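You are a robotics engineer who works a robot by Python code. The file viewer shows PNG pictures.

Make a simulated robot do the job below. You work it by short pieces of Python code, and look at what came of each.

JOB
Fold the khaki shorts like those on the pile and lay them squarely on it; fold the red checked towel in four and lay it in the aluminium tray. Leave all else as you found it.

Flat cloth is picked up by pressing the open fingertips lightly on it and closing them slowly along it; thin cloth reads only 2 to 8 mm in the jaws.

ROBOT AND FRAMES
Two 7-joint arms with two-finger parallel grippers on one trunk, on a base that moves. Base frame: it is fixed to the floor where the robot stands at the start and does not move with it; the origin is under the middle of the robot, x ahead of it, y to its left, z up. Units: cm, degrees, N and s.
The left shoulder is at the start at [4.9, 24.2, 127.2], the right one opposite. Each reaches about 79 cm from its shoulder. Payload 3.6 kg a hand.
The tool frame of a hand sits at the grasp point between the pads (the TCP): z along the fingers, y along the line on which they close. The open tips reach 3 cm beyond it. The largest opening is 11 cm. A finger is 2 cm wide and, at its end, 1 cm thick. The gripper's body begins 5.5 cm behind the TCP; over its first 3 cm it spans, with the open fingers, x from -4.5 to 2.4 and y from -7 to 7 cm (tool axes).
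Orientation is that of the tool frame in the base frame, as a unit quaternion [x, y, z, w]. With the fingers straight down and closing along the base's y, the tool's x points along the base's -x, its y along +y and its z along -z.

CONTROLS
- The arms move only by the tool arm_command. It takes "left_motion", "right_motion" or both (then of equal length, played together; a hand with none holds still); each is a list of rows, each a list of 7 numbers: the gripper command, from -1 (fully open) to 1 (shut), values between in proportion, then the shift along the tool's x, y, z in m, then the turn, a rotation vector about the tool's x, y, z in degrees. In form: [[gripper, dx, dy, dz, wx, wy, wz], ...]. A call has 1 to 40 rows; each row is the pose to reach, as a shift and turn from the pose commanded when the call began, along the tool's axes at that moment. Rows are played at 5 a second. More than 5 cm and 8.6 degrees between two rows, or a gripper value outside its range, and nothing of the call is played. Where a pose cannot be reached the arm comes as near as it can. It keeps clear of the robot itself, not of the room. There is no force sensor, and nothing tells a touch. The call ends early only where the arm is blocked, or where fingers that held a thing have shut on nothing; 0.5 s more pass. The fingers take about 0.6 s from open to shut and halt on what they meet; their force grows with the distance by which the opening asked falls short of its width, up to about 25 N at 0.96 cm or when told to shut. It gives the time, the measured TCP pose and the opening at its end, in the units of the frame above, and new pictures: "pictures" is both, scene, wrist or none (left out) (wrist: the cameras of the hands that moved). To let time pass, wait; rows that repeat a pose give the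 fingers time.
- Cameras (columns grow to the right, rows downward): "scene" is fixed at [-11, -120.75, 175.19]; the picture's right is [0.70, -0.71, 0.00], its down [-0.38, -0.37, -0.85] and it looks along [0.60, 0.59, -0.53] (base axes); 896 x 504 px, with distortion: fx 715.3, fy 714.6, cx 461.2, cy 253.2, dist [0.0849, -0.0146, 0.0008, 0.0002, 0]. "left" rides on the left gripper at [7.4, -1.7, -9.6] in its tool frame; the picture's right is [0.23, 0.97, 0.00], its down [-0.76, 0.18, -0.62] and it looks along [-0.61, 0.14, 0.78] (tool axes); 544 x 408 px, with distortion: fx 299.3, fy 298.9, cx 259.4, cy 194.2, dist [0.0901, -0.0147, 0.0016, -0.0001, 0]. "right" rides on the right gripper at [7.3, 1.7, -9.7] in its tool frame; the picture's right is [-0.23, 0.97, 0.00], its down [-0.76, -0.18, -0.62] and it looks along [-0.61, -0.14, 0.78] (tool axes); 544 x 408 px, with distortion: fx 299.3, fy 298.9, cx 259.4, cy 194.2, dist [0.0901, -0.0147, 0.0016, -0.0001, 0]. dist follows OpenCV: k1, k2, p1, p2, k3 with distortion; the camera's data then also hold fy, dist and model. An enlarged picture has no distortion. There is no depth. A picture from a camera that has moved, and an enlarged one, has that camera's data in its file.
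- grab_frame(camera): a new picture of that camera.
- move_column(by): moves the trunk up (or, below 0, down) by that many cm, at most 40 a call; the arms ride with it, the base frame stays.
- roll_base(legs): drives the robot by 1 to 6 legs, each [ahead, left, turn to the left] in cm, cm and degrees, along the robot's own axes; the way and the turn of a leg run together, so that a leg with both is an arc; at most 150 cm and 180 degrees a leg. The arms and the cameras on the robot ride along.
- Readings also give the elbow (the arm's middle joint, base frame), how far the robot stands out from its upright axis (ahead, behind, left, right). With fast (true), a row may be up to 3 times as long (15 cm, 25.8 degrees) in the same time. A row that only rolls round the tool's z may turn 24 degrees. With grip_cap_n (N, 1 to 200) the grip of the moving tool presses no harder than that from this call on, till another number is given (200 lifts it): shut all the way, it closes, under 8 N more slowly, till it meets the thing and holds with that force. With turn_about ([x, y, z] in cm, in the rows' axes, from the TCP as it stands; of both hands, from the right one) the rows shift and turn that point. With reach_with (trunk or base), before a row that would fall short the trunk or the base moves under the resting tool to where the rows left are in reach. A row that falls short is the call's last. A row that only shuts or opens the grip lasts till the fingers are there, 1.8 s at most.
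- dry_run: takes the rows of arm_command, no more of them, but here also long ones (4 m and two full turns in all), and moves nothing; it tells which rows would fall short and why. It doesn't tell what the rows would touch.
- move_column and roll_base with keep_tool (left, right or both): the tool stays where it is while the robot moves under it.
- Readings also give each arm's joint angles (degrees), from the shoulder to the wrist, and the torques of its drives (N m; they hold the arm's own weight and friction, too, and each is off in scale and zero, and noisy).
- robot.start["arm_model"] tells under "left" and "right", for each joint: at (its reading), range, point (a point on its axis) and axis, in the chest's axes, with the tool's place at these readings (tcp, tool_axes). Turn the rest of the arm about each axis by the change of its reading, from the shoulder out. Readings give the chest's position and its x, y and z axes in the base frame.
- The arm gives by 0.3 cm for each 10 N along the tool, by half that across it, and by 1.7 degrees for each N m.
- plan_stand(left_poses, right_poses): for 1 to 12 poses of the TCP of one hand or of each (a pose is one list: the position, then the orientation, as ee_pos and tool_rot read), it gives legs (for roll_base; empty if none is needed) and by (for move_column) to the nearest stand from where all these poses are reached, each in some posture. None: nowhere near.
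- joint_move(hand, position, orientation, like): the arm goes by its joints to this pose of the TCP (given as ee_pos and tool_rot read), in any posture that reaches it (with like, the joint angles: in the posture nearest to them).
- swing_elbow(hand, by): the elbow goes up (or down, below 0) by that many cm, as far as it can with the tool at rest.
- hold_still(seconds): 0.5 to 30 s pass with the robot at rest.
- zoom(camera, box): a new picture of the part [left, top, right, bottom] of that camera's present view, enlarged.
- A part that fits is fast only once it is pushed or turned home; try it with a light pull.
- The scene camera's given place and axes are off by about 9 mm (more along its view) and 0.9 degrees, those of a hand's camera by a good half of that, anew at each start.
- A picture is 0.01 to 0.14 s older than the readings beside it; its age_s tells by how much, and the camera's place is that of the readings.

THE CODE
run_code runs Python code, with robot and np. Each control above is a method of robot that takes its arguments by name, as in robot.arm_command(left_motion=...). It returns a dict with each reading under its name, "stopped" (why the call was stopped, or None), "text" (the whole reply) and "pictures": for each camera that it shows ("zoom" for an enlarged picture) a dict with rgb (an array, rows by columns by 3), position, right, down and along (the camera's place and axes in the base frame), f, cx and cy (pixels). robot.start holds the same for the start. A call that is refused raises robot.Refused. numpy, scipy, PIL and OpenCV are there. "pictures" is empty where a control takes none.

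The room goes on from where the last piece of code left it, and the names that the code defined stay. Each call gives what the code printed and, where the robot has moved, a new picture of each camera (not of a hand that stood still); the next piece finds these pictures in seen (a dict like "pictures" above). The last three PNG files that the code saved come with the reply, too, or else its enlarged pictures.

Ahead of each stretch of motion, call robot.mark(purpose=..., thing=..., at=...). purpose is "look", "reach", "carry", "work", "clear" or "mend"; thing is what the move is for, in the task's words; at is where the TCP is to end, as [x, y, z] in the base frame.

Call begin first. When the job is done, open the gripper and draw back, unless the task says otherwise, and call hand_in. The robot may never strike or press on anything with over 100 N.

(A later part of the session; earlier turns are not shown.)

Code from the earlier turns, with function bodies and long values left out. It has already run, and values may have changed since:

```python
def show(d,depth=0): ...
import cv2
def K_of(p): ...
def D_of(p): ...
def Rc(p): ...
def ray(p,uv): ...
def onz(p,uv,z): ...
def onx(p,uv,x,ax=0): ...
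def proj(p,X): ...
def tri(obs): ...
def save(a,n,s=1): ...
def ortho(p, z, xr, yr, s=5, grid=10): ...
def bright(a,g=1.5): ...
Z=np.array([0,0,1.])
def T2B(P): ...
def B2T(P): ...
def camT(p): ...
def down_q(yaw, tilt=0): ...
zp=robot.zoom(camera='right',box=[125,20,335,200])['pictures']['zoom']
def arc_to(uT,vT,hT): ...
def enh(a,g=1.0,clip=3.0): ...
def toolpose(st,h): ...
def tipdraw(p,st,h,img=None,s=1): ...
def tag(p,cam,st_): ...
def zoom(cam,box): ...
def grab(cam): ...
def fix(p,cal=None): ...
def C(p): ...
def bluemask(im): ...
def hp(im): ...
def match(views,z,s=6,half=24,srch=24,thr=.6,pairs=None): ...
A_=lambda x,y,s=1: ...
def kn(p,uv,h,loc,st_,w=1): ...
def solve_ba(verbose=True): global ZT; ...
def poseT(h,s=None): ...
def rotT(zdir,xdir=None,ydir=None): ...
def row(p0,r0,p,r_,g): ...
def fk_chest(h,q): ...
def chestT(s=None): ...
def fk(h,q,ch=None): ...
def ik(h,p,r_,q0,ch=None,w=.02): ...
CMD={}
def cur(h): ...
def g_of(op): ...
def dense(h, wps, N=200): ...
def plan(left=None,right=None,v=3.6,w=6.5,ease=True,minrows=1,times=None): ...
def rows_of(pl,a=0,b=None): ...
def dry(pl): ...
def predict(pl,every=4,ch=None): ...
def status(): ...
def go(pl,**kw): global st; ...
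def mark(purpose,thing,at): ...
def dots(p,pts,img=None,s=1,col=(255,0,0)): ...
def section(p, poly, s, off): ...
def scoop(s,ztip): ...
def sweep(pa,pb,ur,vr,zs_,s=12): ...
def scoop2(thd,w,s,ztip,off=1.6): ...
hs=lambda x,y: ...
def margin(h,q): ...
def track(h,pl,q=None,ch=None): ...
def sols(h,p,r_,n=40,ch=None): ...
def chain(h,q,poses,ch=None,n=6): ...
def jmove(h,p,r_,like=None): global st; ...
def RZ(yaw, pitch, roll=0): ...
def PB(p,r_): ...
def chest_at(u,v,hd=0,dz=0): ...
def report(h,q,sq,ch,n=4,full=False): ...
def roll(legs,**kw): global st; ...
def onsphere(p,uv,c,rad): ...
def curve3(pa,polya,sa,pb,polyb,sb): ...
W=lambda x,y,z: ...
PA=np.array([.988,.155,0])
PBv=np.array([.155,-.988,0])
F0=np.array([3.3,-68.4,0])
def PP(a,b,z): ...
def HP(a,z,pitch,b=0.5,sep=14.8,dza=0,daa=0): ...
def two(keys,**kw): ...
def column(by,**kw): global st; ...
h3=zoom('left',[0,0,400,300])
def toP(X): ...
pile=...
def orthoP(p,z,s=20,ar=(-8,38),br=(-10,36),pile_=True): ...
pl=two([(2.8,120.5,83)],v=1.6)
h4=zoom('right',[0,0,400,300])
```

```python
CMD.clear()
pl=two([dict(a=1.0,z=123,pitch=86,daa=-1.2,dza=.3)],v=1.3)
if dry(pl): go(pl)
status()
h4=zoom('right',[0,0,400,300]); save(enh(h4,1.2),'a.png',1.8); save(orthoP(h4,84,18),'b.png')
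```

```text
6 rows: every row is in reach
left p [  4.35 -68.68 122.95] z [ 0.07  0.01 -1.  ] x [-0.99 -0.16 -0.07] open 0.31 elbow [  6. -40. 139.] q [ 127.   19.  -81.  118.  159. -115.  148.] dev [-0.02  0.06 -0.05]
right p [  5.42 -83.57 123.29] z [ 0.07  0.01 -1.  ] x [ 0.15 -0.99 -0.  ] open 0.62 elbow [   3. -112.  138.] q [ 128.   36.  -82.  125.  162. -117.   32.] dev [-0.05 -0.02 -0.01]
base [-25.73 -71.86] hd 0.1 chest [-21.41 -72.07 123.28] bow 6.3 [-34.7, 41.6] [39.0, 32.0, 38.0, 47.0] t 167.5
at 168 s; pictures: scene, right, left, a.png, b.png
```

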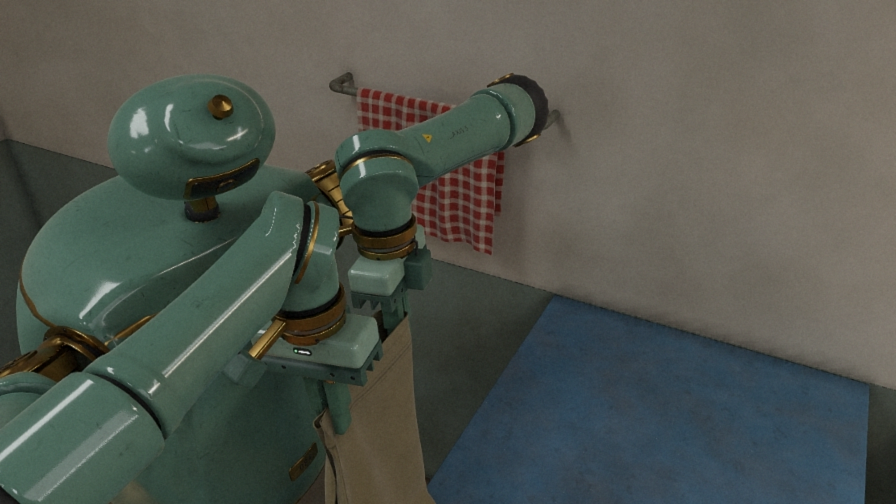

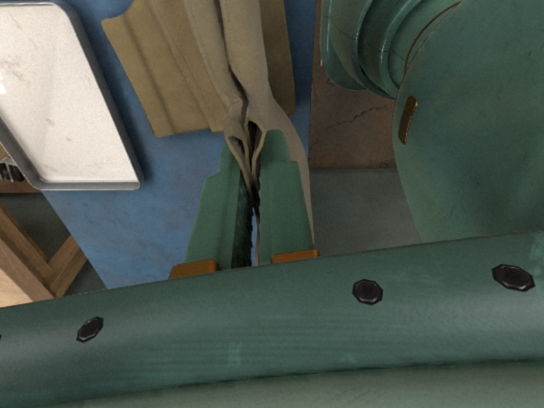

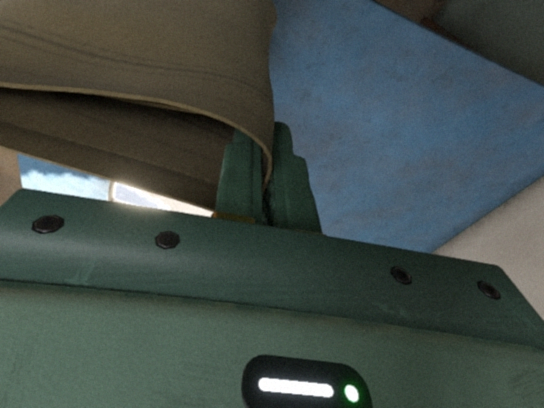

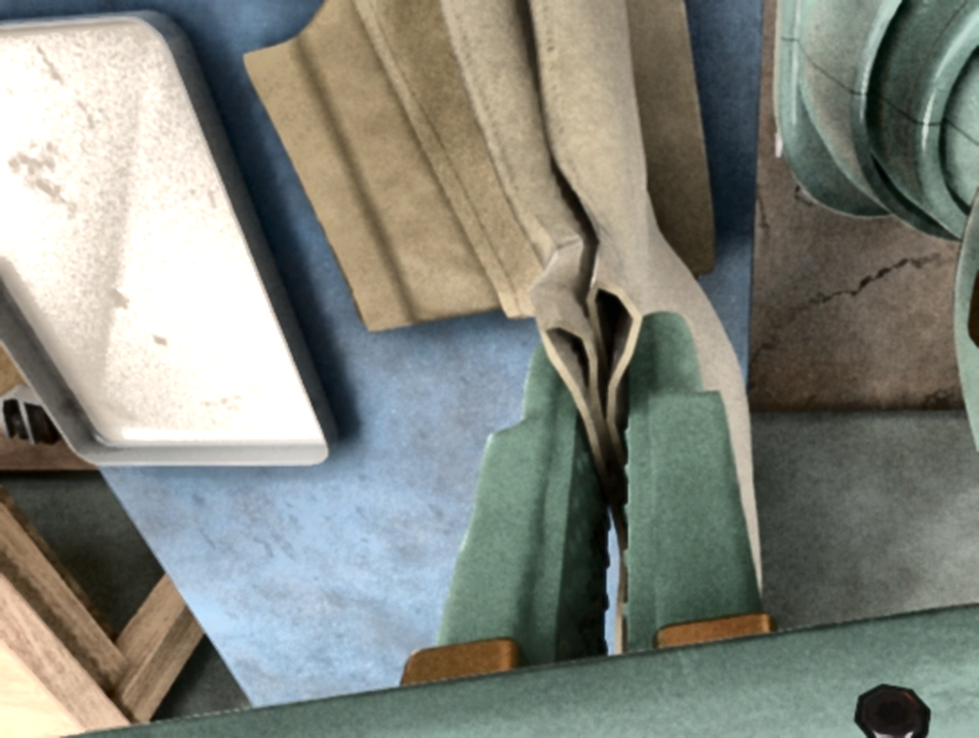

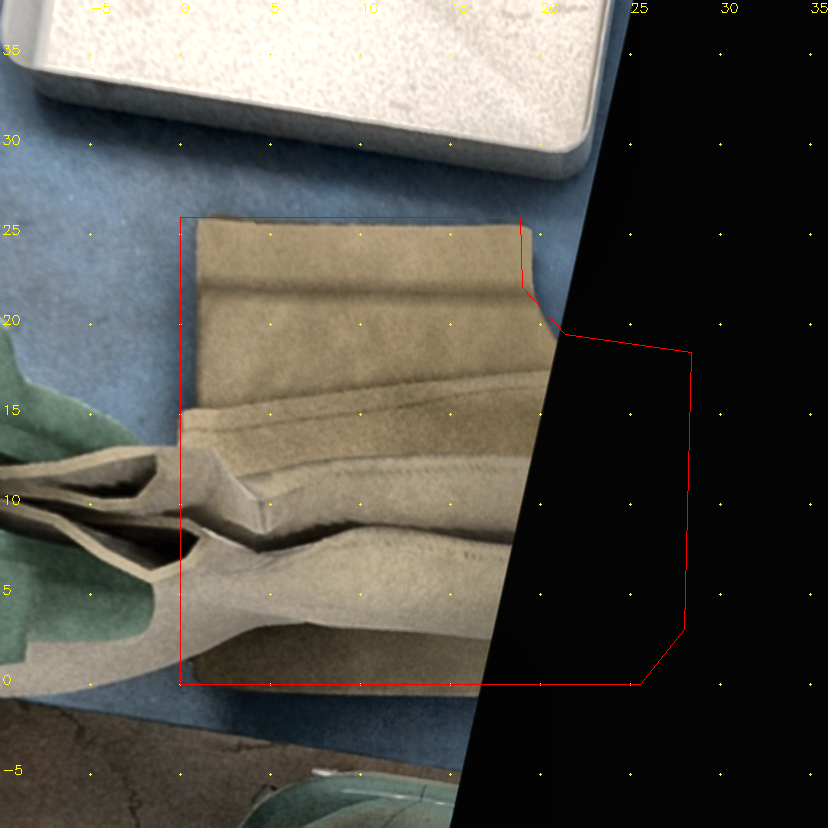

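```python
mark('mend','khaki shorts, hem to the pile\'s hem line',PP(3,8,116))
pl=two([dict(a=10,z=125.5,pitch=83,daa=-1),dict(a=21.5,z=131.3,pitch=80,daa=-1)],v=2.0)
if dry(pl): go(pl)
pl=two([dict(a=16.5,z=128.3,pitch=81,daa=-1),dict(a=8,z=121,pitch=83,daa=-1),dict(a=2.5,z=114.5,pitch=85,daa=-1)],v=2.0)
if dry(pl): go(pl)
status()
h4=zoom('right',[0,0,400,300]); save(enh(h4,1.2),'a.png',1.8); save(orthoP(h4,84,18),'b.png')
```

```text
14 rows: every row is in reach
15 rows: every row is in reach
left p [  5.77 -68.46 114.41] z [ 0.09  0.01 -1.  ] x [-0.98 -0.16 -0.1 ] open 0.31 elbow [  9. -40. 133.] q [ 114.   19.  -85.  125.  142. -112.  152.] dev [-0.08  0.05 -0.09]
right p [  7.13 -83.23 114.5 ] z [ 0.09  0.02 -1.  ] x [ 0.16 -0.99 -0.  ] open 0.62 elbow [   6. -112.  132.] q [ 114.   36.  -85.  132.  142. -112.   34.] dev [-0.03  0.05 -0.  ]
base [-25.73 -71.86] hd 0.1 chest [-21.43 -72.07 123.35] bow 6.3 [-34.7, 41.6] [42.0, 32.0, 38.0, 47.0] t 174.9
at 175 s; pictures: scene, right, left, a.png, b.png
```

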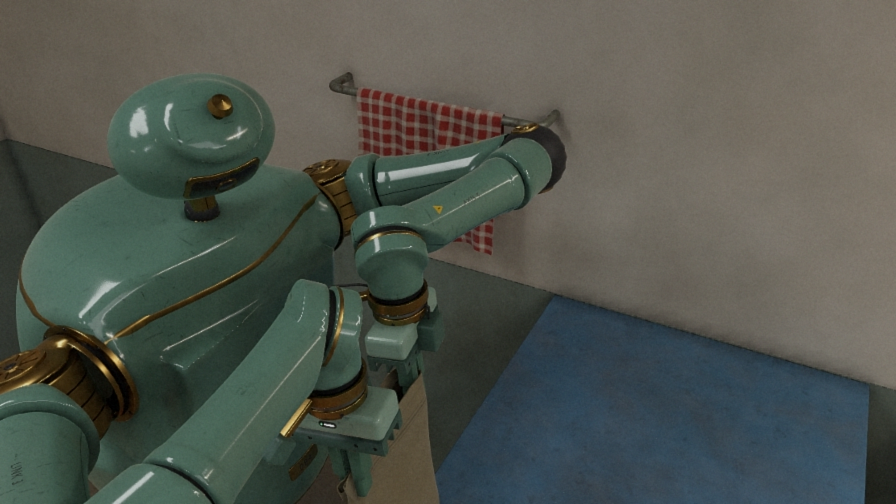

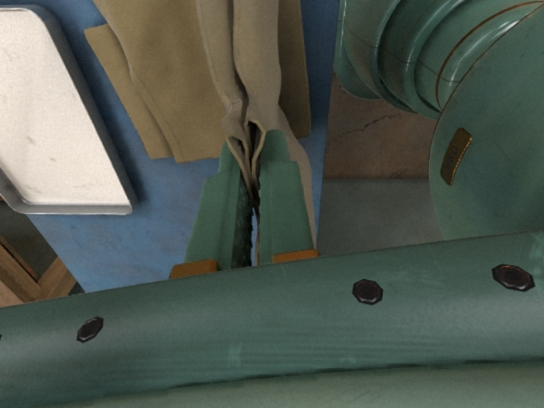

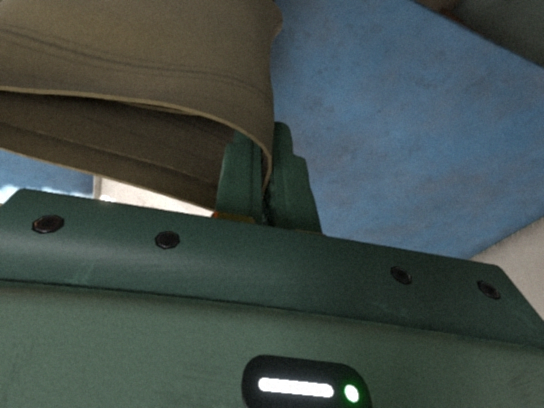

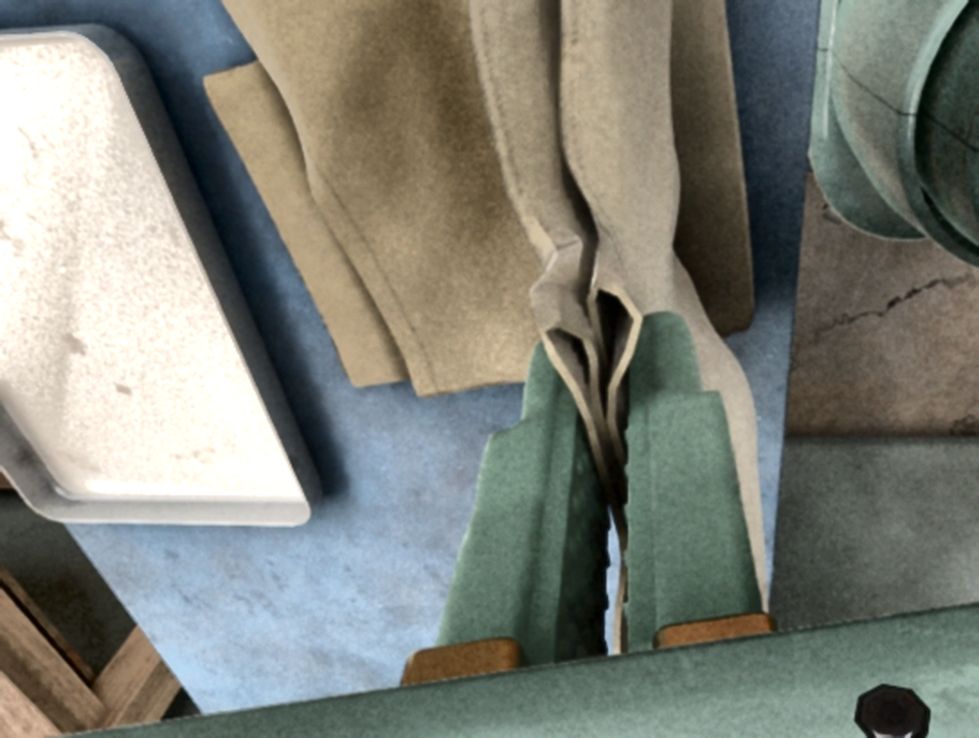

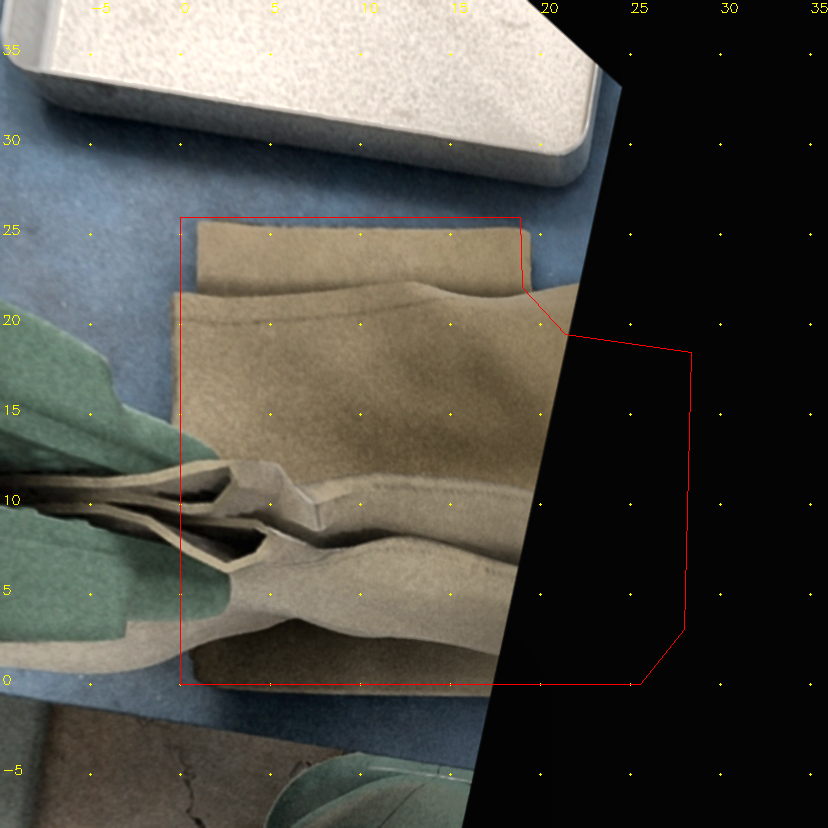

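```python
mark('carry','khaki shorts, legs onto the pile',PP(2.5,8,120.6))
pl=two([dict(a=2.5,z=120.6,pitch=85,daa=-1)],v=1.5)
if dry(pl): go(pl)
status()
h4=zoom('right',[0,0,400,300]); h3=zoom('left',[150,0,400,180]); save(enh(h3,1.2),'a.png',1.4); save(orthoP(h4,84,18),'b.png')
```

```text
7 rows: every row is in reach
left p [  5.78 -68.46 120.53] z [ 0.09  0.01 -1.  ] x [-0.98 -0.16 -0.09] open 0.31 elbow [  8. -40. 137.] q [ 122.   20.  -82.  119.  153. -115.  149.] dev [-0.07  0.05 -0.07]
right p [  7.12 -83.29 120.59] z [ 0.09  0.02 -1.  ] x [ 0.16 -0.99 -0.  ] open 0.62 elbow [   4. -112.  135.] q [ 122.   36.  -82.  126.  155. -116.   32.] dev [-0.03 -0.01 -0.01]
base [-25.73 -71.86] hd 0.1 chest [-21.43 -72.05 123.36] bow 6.3 [-34.7, 41.6] [40.0, 32.0, 38.0, 46.0] t 177.0
at 178 s; pictures: scene, right, left, a.png, b.png
```

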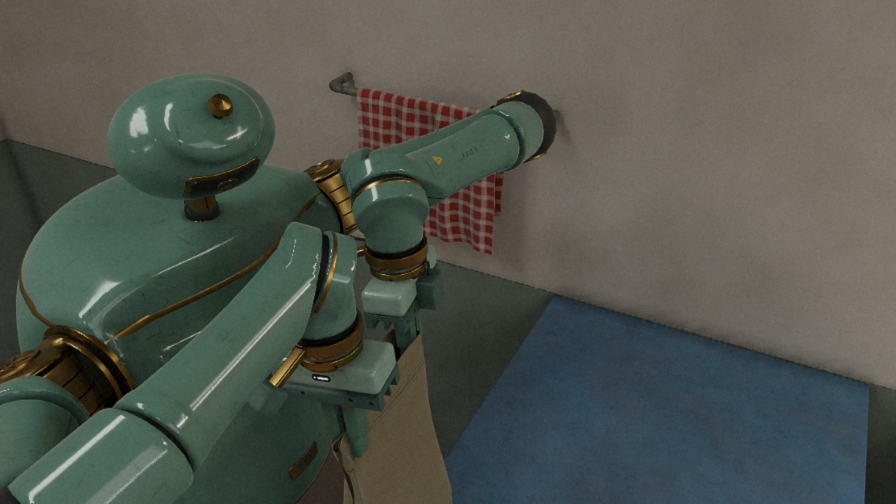

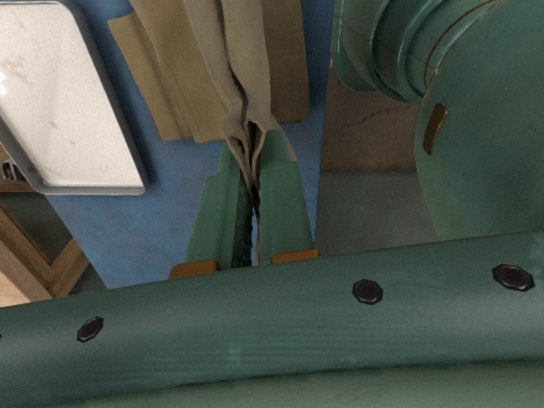

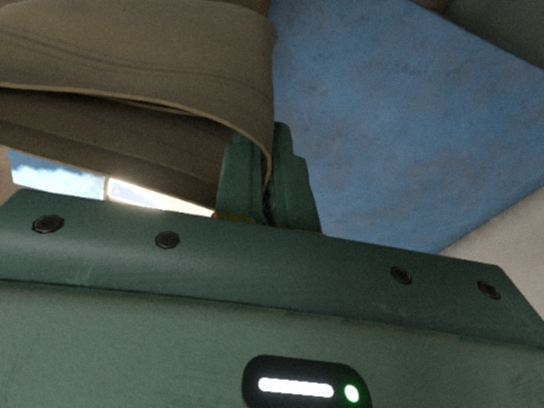

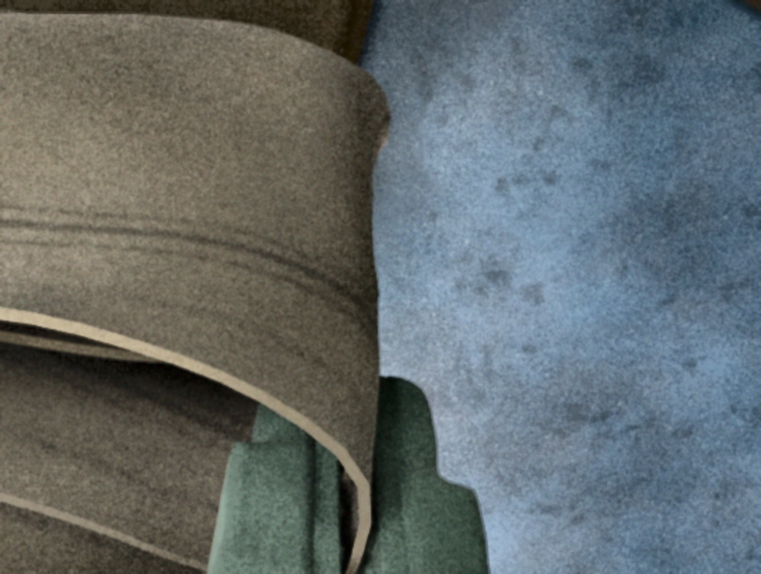

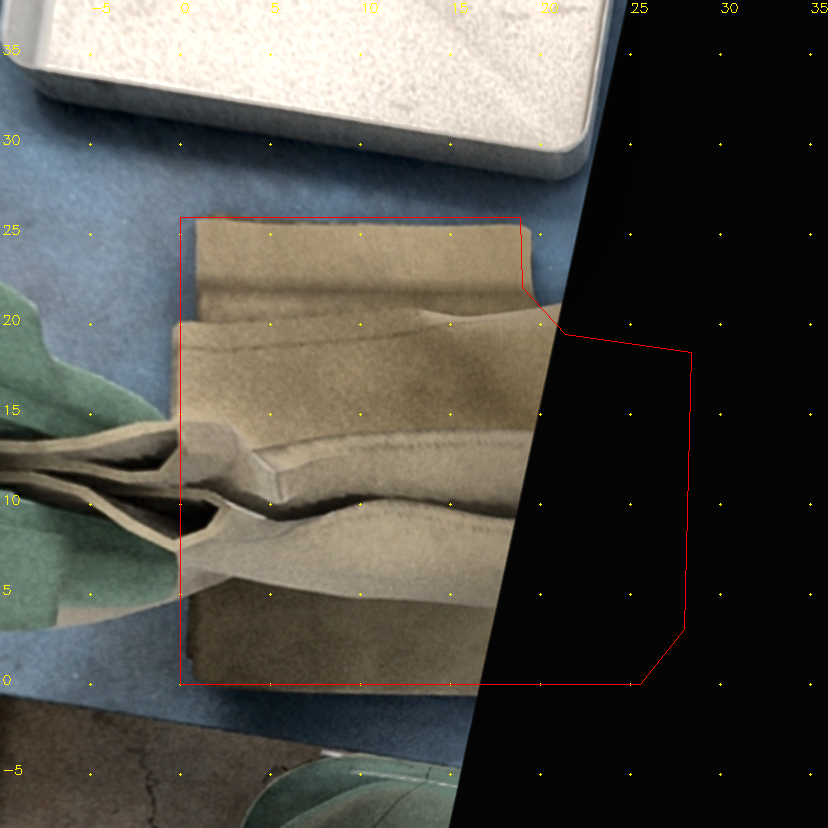

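```python
mark('work','khaki shorts, fold across',PP(24,8,89))
pl=two([dict(a=5.5,z=116.5,pitch=88,daa=-.7)],v=1.8)
if dry(pl): go(pl)
column(-9); status()
def HT(a,z,pitch,**k):
    t=np.radians(pitch); return dict(a=a-3*np.cos(t),z=z+3*np.sin(t),pitch=pitch,**k)
pl=two([HT(11,101,100,daa=-.4),HT(16.5,96.5,112),HT(20,91.5,122),HT(21.8,87.3,128)],v=2.0,w=5)
dry(pl); predict(pl)
```

```text
5 rows: every row is in reach
stopped None
left p [  8.65 -67.96 107.58] z [ 0.03  0.   -1.  ] x [-0.99 -0.16 -0.03] open 0.31 elbow [  7. -40. 134.] q [ 142.   20. -104.  122.  148.  -87.  127.] dev None
right p [ 10.37 -82.71 107.64] z [ 0.03  0.01 -1.  ] x [ 0.16 -0.99 -0.01] open 0.62 elbow [   7. -112.  127.] q [ 130.   35.  -94.  126.  148. -104.   23.] dev None
base [-25.73 -71.86] hd 0.1 chest [-18.66 -72.06 114.36] bow 10.9 [-25.7, 50.6] [42.0, 32.0, 38.0, 46.0] t 181.8
16 rows: right hand would fall short: row 12, 13, 14, 15, 16 (row 12: joint 5 at its end (1 is at the shoulder); short by 0.8 cm and 1.0 degrees; the last pose is in reach with the trunk moved by -15.0 cm; with reach_with the robot looks for a place from which the rows are in reach)
left 0 [ 141.   20. -104.  121.  148.  -87.  126.] elbow [  7. -40. 133.] err 0.0 0.0
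left 4 [ 129.   21. -108.  106.  153.  -93.  113.] elbow [ 10. -39. 128.] err 0.0 0.0
left 8 [ 118.   18. -110.   86.  161. -102.  101.] elbow [ 13. -41. 122.] err 0.0 0.0
left 12 [  99.   12.  -97.   61.  164. -125.  103.] elbow [ 14. -44. 113.] err 0.0 0.1
left 15 [  90.    5.  -87.   43.  164. -140.  105.] elbow [ 14. -48. 108.] err 0.0 0.0
right 0 [ 129.   35.  -95.  125.  148. -104.   22.] elbow [   7. -112.  127.] err 0.0 0.0
right 4 [ 121.   28.  -99.  106.  152. -110.   12.] elbow [  11. -108.  123.] err 0.0 0.0
right 8 [ 113.   18. -103.   80.  161. -120.    2.] elbow [  13. -103.  120.] err 0.0 0.0
right 12 [  94.    5.  -87.   49.  164. -150.   10.] elbow [ 14. -96. 111.] err 0.3 1.5
right 15 [  91.  -13.  -84.   10.  164. -164.   -0.] elbow [ 13. -87. 109.] err 0.4 0.9
at 182 s; pictures: scene, right, left
```

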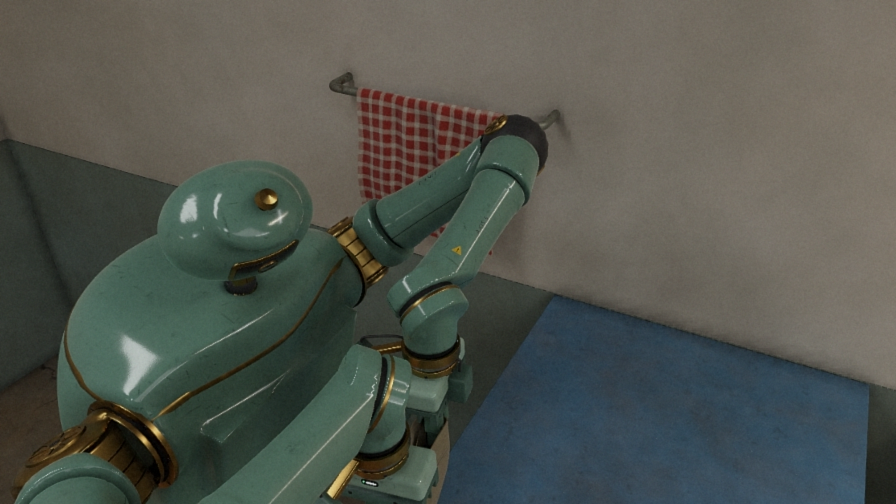

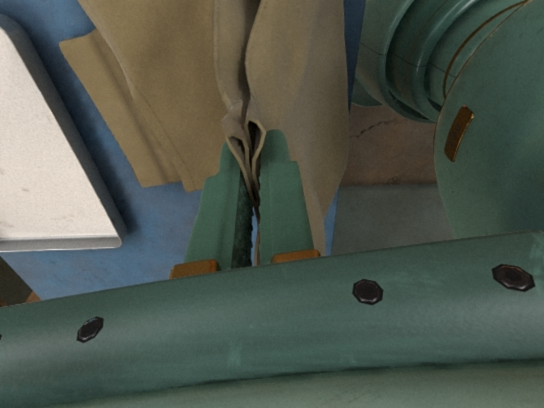

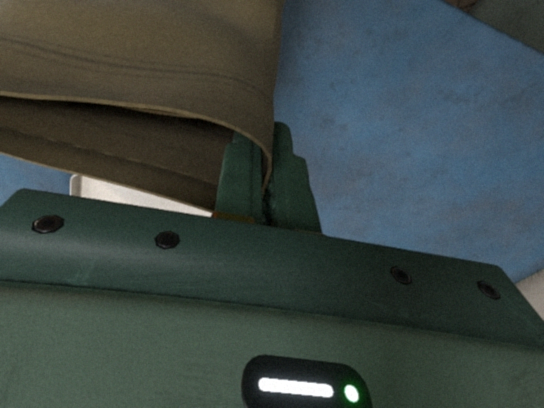

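```python
for pe in(122,118,114):
    pl=two([HT(11,101,97,daa=-.4),HT(16.5,96.5,pe-14),HT(20,91.5,pe-6),HT(21.8,87.3,pe)],v=2.0,w=5)
    if dry(pl): go(pl); break
status()
h4=zoom('right',[0,0,480,300]); h3=zoom('left',[0,0,480,300]); save(enh(h4,1.2),'a.png',1.6); save(enh(h3,1.2),'b.png',1.6); save(orthoP(h4,84,18),'c.png')
```

```text
16 rows: every row is in reach
left p [ 26.65 -65.23  89.75] z [-0.52 -0.08 -0.85] x [-0.84 -0.13  0.53] open 0.31 elbow [ 14. -46. 111.] q [  96.   10.  -98.   55.  159. -122.   97.] dev [ 0.17  0.04 -0.09]
right p [ 28.97 -79.79  89.75] z [-0.52 -0.09 -0.85] x [ 0.16 -0.99  0.  ] open 0.62 elbow [ 14. -93. 111.] q [  97.   -1. -103.   36.  164. -137.  -10.] dev [ 0.19  0.11 -0.09]
base [-25.73 -71.86] hd 0.1 chest [-18.52 -72.04 114.36] bow 10.9 [-25.7, 50.6] [69.0, 32.0, 34.0, 30.0] t 186.7
at 187 s; pictures: scene, right, left, a.png, b.png, c.png
```

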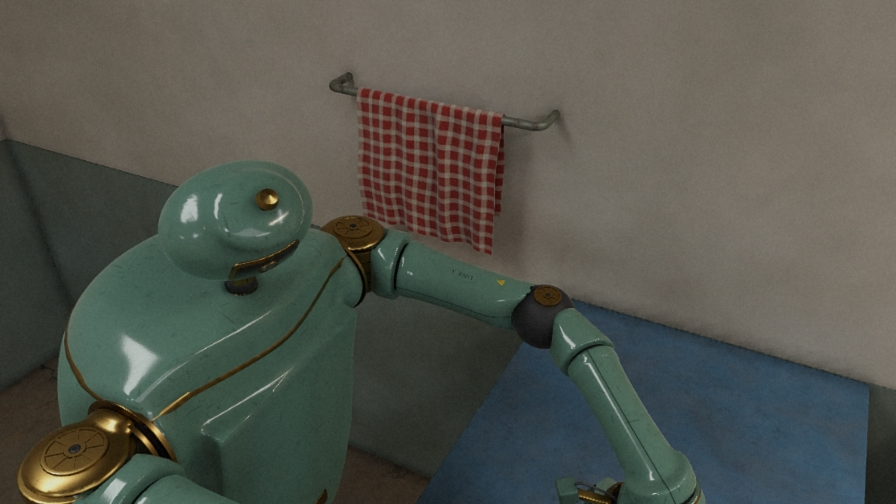

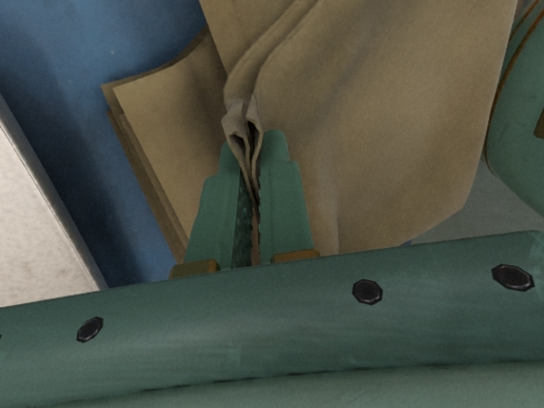

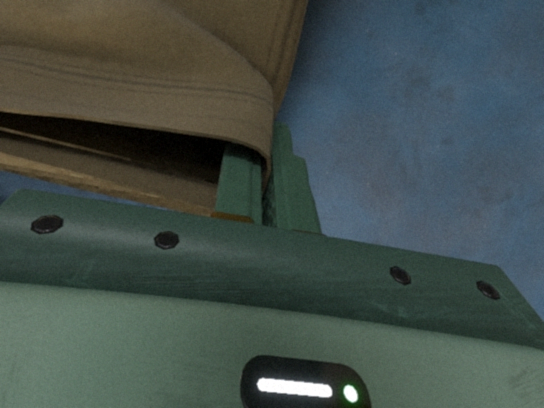

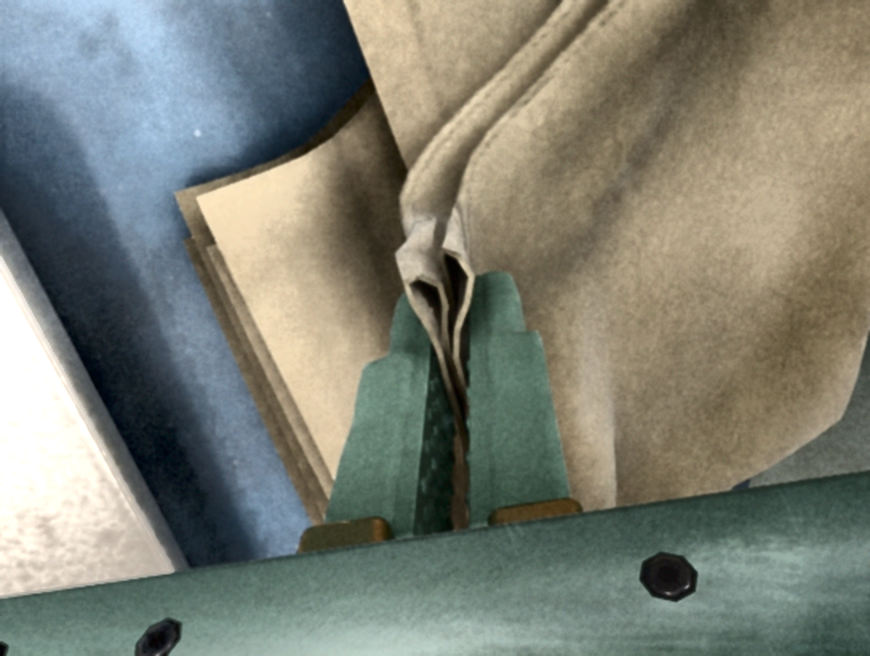

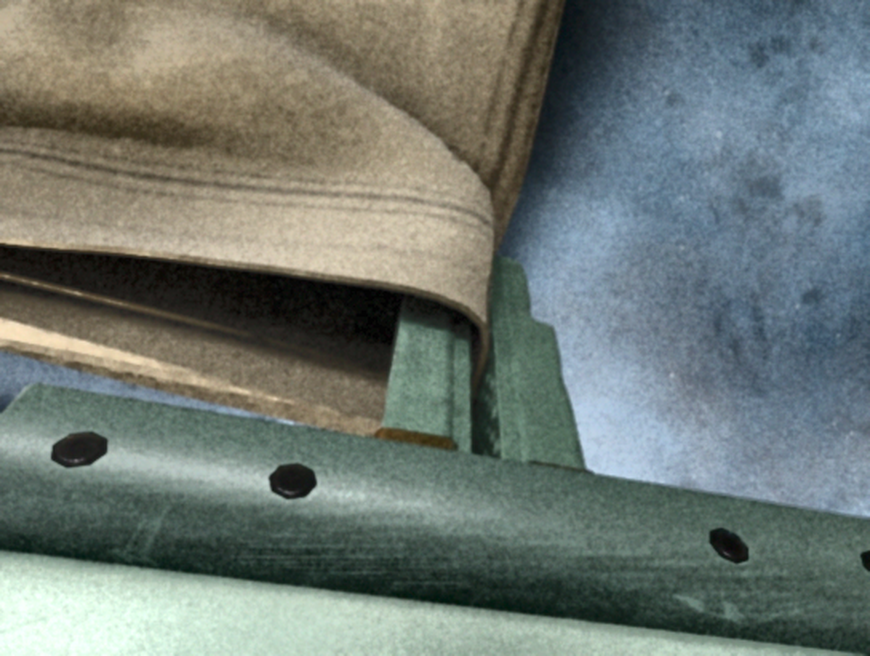

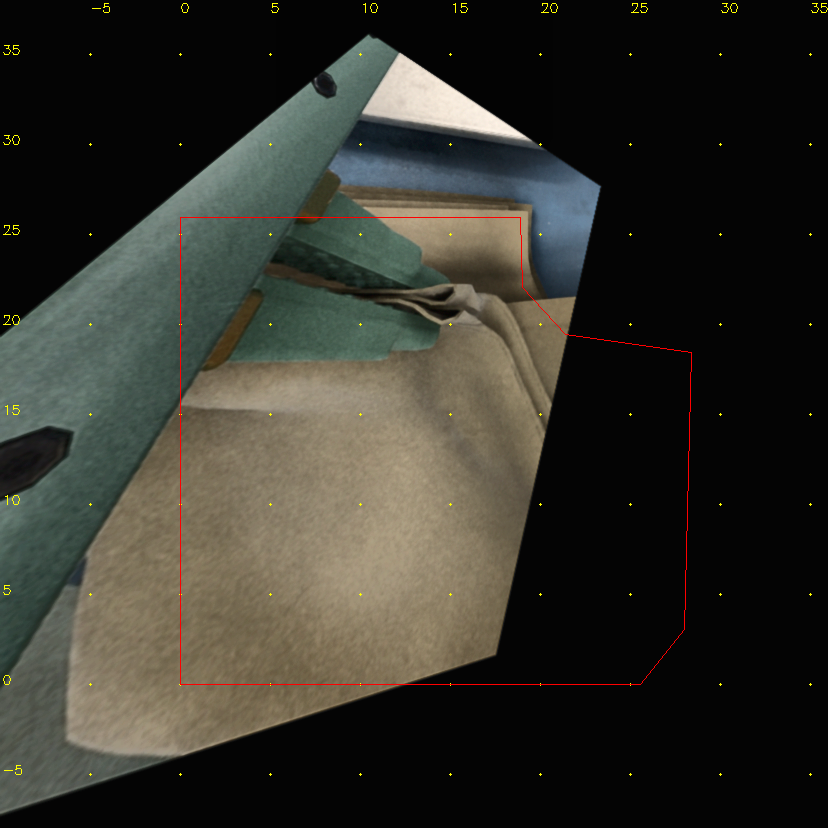

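```python
Rf=grab('right')
for uv in[(465,205),(478,170),(500,80),(517,0),(430,228),(410,240)]:
    print(uv,[toP(onz(C(Rf),[uv],z))[0].round(1).tolist() for z in(84,86,88)])
h5=zoom('right',[340,0,544,260]); save(dots(h5,pile[[0,1]].tolist()+[PP(0,10,83),PP(0,0,87),PP(0,10,87)],enh(h5,1.2),1.6),'a.png')
```

```text
(465, 205) [[-3.5, -6.2, 84.0], [0.7, -2.3, 86.0], [4.9, 1.6, 88.0]]
(478, 170) [[-4.3, -1.6, 84.0], [-0.0, 1.7, 86.0], [4.3, 5.0, 88.0]]
(500, 80) [[-3.8, 8.5, 84.0], [0.5, 10.4, 86.0], [4.7, 12.3, 88.0]]
(517, 0) [[-2.9, 14.7, 84.0], [1.2, 15.8, 86.0], [5.3, 16.8, 88.0]]
(430, 228) [[2.4, -5.9, 84.0], [5.8, -2.0, 86.0], [9.2, 1.8, 88.0]]
(410, 240) [[5.7, -5.5, 84.0], [8.6, -1.7, 86.0], [11.5, 2.1, 88.0]]
at 187 s; pictures: a.png
```

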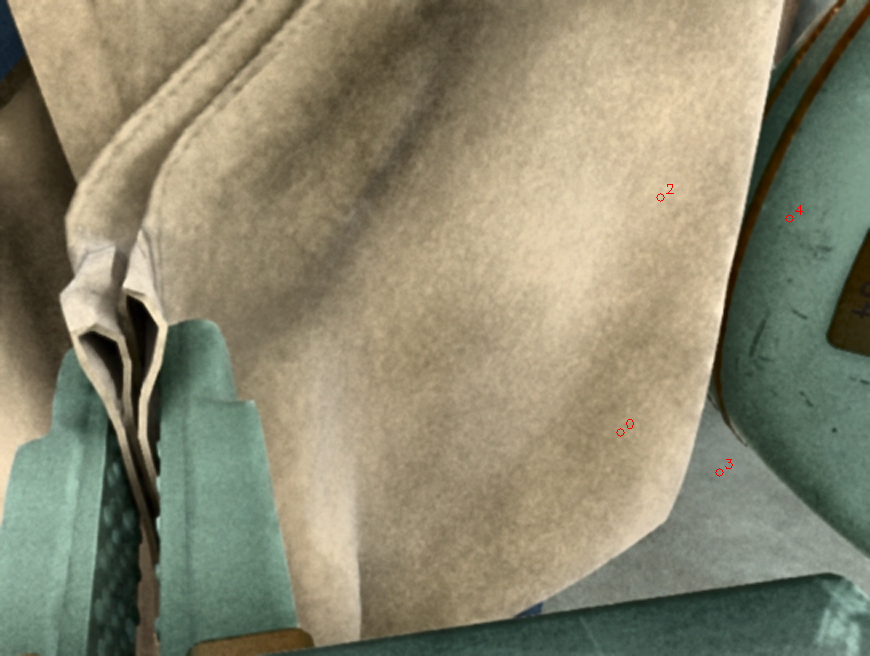

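```python
pl=two([HT(21.2,86.2,121)],v=1)
if dry(pl): go(pl)
mark('clear','khaki shorts',PP(24,8,103))
l0,r0_=HP(**HT(21.2,86.2,121)); l1,r1_=HP(**HT(24.6,90.5,112)); l2,r2_=HP(**HT(24,100,100))
pl=plan(left=[(l0[0],l0[1],g_of(2.4)),(l1[0],l1[1],g_of(2.6)),(l2[0]+[0,1,0],l2[1],g_of(4))],right=[(r0_[0],r0_[1],g_of(2.4)),(r1_[0],r1_[1],g_of(2.8)),(r2_[0]+[0,-2,0],r2_[1],g_of(4))],v=1.8,times=[1,3,0],ease=False)
if dry(pl): go(pl)
status()
h4=zoom('right',[0,0,480,300]); h3=zoom('left',[0,0,480,300]); save(enh(h4,1.2),'a.png',1.6); save(enh(h3,1.2),'b.png',1.6)
```

```text
4 rows: every row is in reach
10 rows: every row is in reach
left p [ 27.7  -64.08 102.88] z [-0.16 -0.03 -0.99] x [-0.97 -0.15  0.17] open 4.03 elbow [ 13. -41. 120.] q [ 114.   19.  -96.   77.  150. -116.  106.] dev [ 0.09  0.02 -0.07]
right p [ 29.93 -81.69 102.92] z [-0.17 -0.03 -0.99] x [ 0.16 -0.99 -0.  ] open 4.06 elbow [  13. -102.  120.] q [ 113.   17.  -96.   70.  151. -123.   -3.] dev [ 0.04  0.02 -0.03]
base [-25.73 -71.86] hd 0.1 chest [-18.55 -72.07 114.36] bow 10.9 [-25.7, 50.6] [64.0, 32.0, 38.0, 37.0] t 190.7
at 191 s; pictures: scene, right, left, a.png, b.png
```

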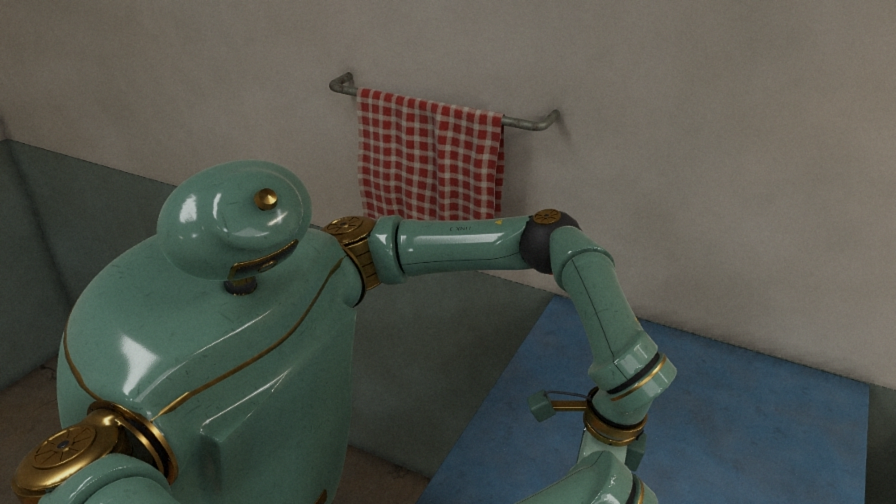

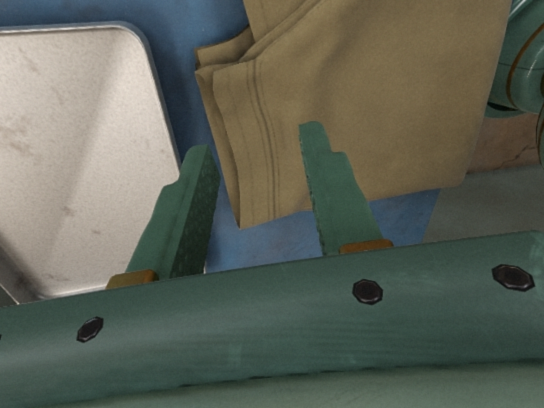

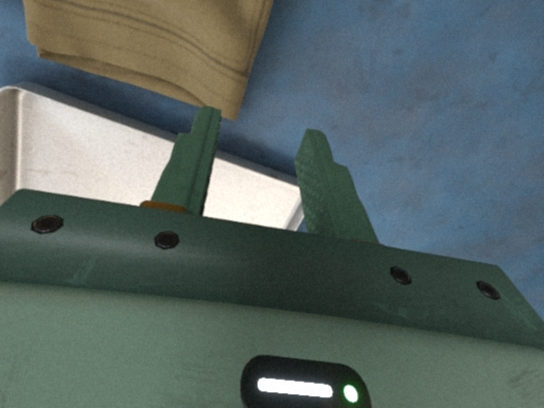

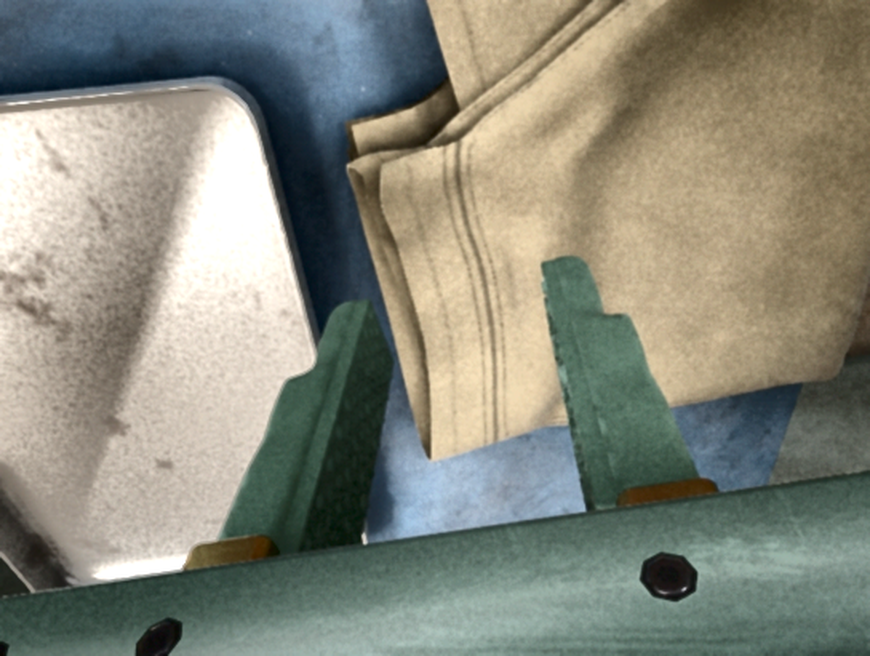

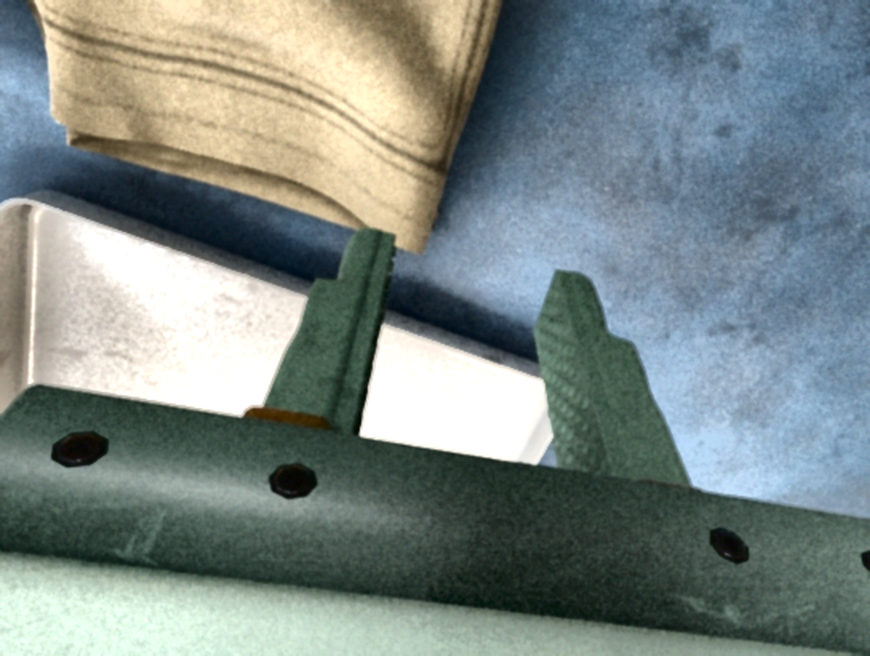

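```python
pl=plan(left=[([18,-55,108],RZ(0,80,90),g_of(8))],right=[([20,-96,120],RZ(10,90,0),g_of(8))],v=3.2)
mark('clear','khaki shorts',[20,-96,120])
if dry(pl): go(pl)
status()
h4=zoom('right',[60,0,480,300]); Rp=grab('right'); Lp=grab('left'); save(enh(h4,1.1,2),'a.png',2); save(orthoP(h4,85,18),'b.png')
```

```text
10 rows: right hand would fall short: row 8, 9, 10 (row 8: joint 5 at its end (1 is at the shoulder); short by 2.7 cm and 1.0 degrees; another posture of the arm reaches the last pose; with reach_with the robot looks for a place from which the rows are in reach)
left p [ 27.7  -64.08 102.88] z [-0.16 -0.03 -0.99] x [-0.97 -0.15  0.17] open 4.03 elbow [ 13. -41. 120.] q [ 114.   19.  -96.   77.  150. -116.  106.] dev [ 0.09  0.02 -0.07]
right p [ 29.93 -81.69 102.92] z [-0.17 -0.03 -0.99] x [ 0.16 -0.99 -0.  ] open 4.06 elbow [  13. -102.  120.] q [ 113.   17.  -96.   70.  151. -123.   -3.] dev [ 0.04  0.02 -0.03]
base [-25.73 -71.86] hd 0.1 chest [-18.55 -72.07 114.36] bow 10.9 [-25.7, 50.6] [64.0, 32.0, 38.0, 37.0] t 190.7
at 191 s; pictures: scene, a.png, b.png
```

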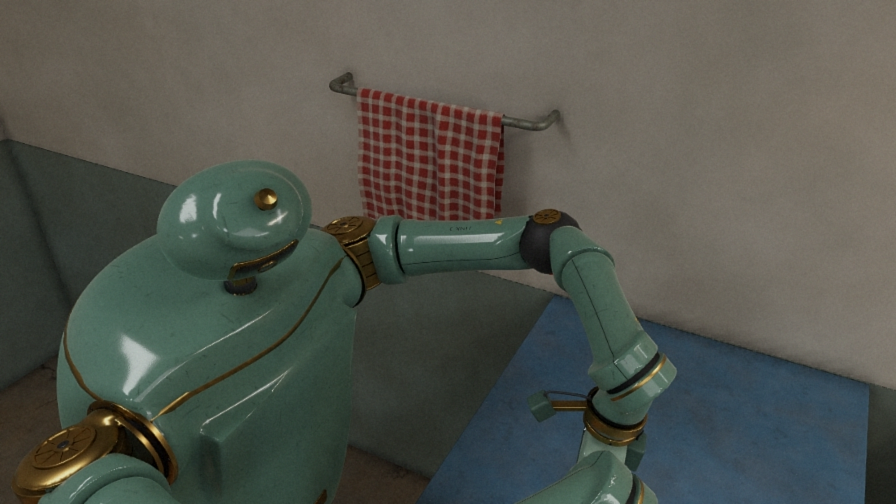

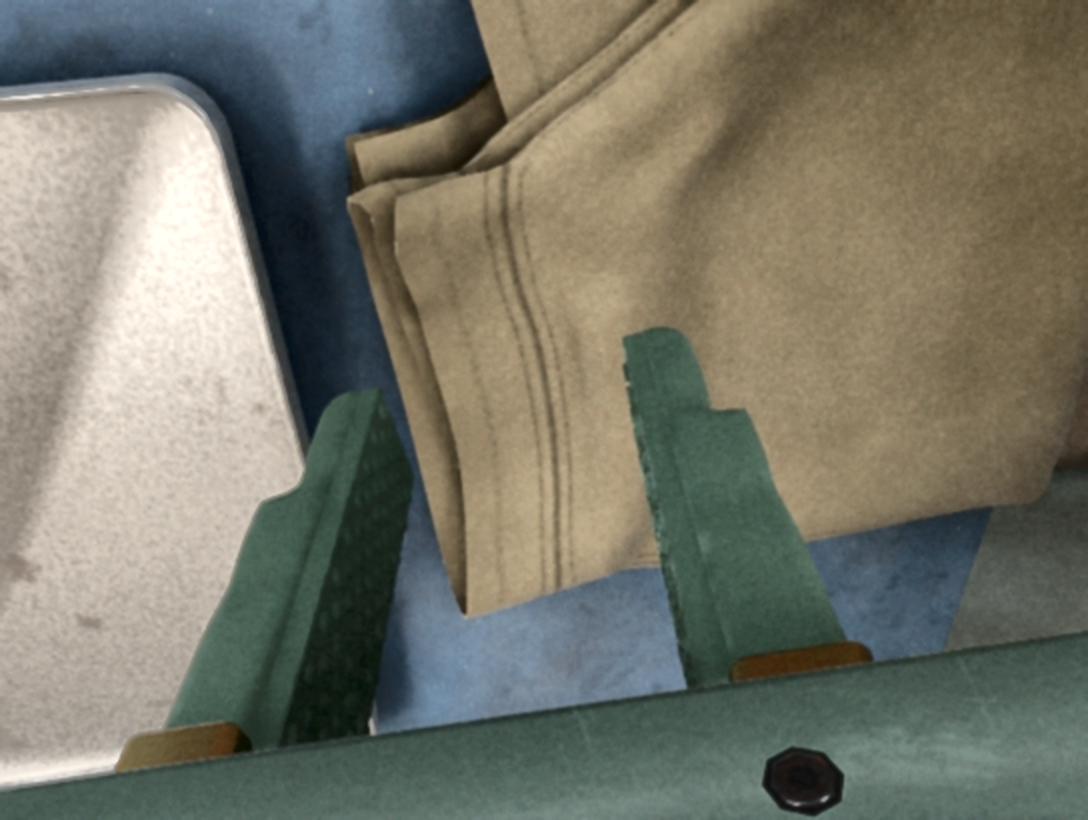

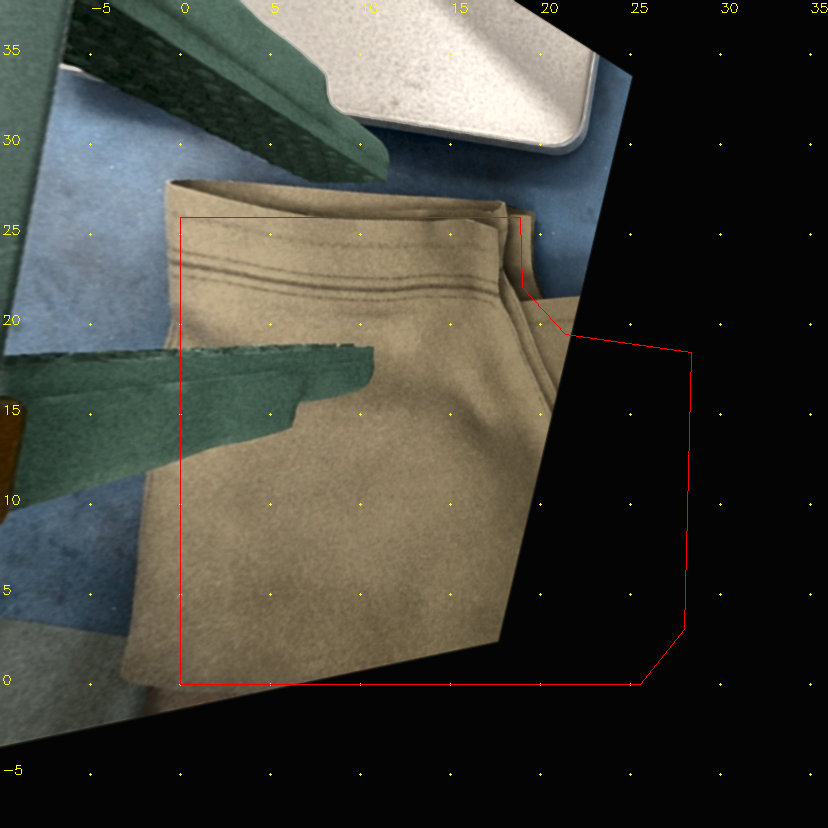

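```python
for pr_,rr_ in[([16,-97,117],RZ(10,82,0)),([16,-97,114],RZ(10,80,0)),([16,-97,112],RZ(10,78,0))]:
    pl=plan(left=[([18,-55,108],RZ(0,80,90),g_of(8))],right=[(pr_,rr_,g_of(8))],v=3.2)
    if dry(pl): go(pl); break
status()
h4=zoom('right',[60,0,480,300]); Rp=grab('right'); Lp=grab('left'); save(enh(h4,1.1,2),'a.png',2); save(orthoP(h4,85,18),'b.png')
```

```text
10 rows: every row is in reach
left p [ 18.1  -55.01 107.88] z [ 0.18  0.   -0.98] x [-0.98  0.   -0.18] open 7.85 elbow [  6. -28. 123.] q [ 123.   45.  -90.  121.  138. -113.  114.] dev [ 0.1  -0.01 -0.12]
right p [ 16.1  -96.92 116.95] z [ 0.14  0.02 -0.99] x [ 0.18 -0.98  0.  ] open 8.09 elbow [  -1. -120.  126.] q [ 138.   56.  -92.  115.  160. -127.    7.] dev [ 0.1   0.08 -0.05]
base [-25.73 -71.86] hd 0.1 chest [-18.64 -72.05 114.53] bow 10.8 [-25.7, 50.6] [47.0, 32.0, 50.0, 55.0] t 193.4
at 193 s; pictures: scene, right, left, a.png, b.png
```

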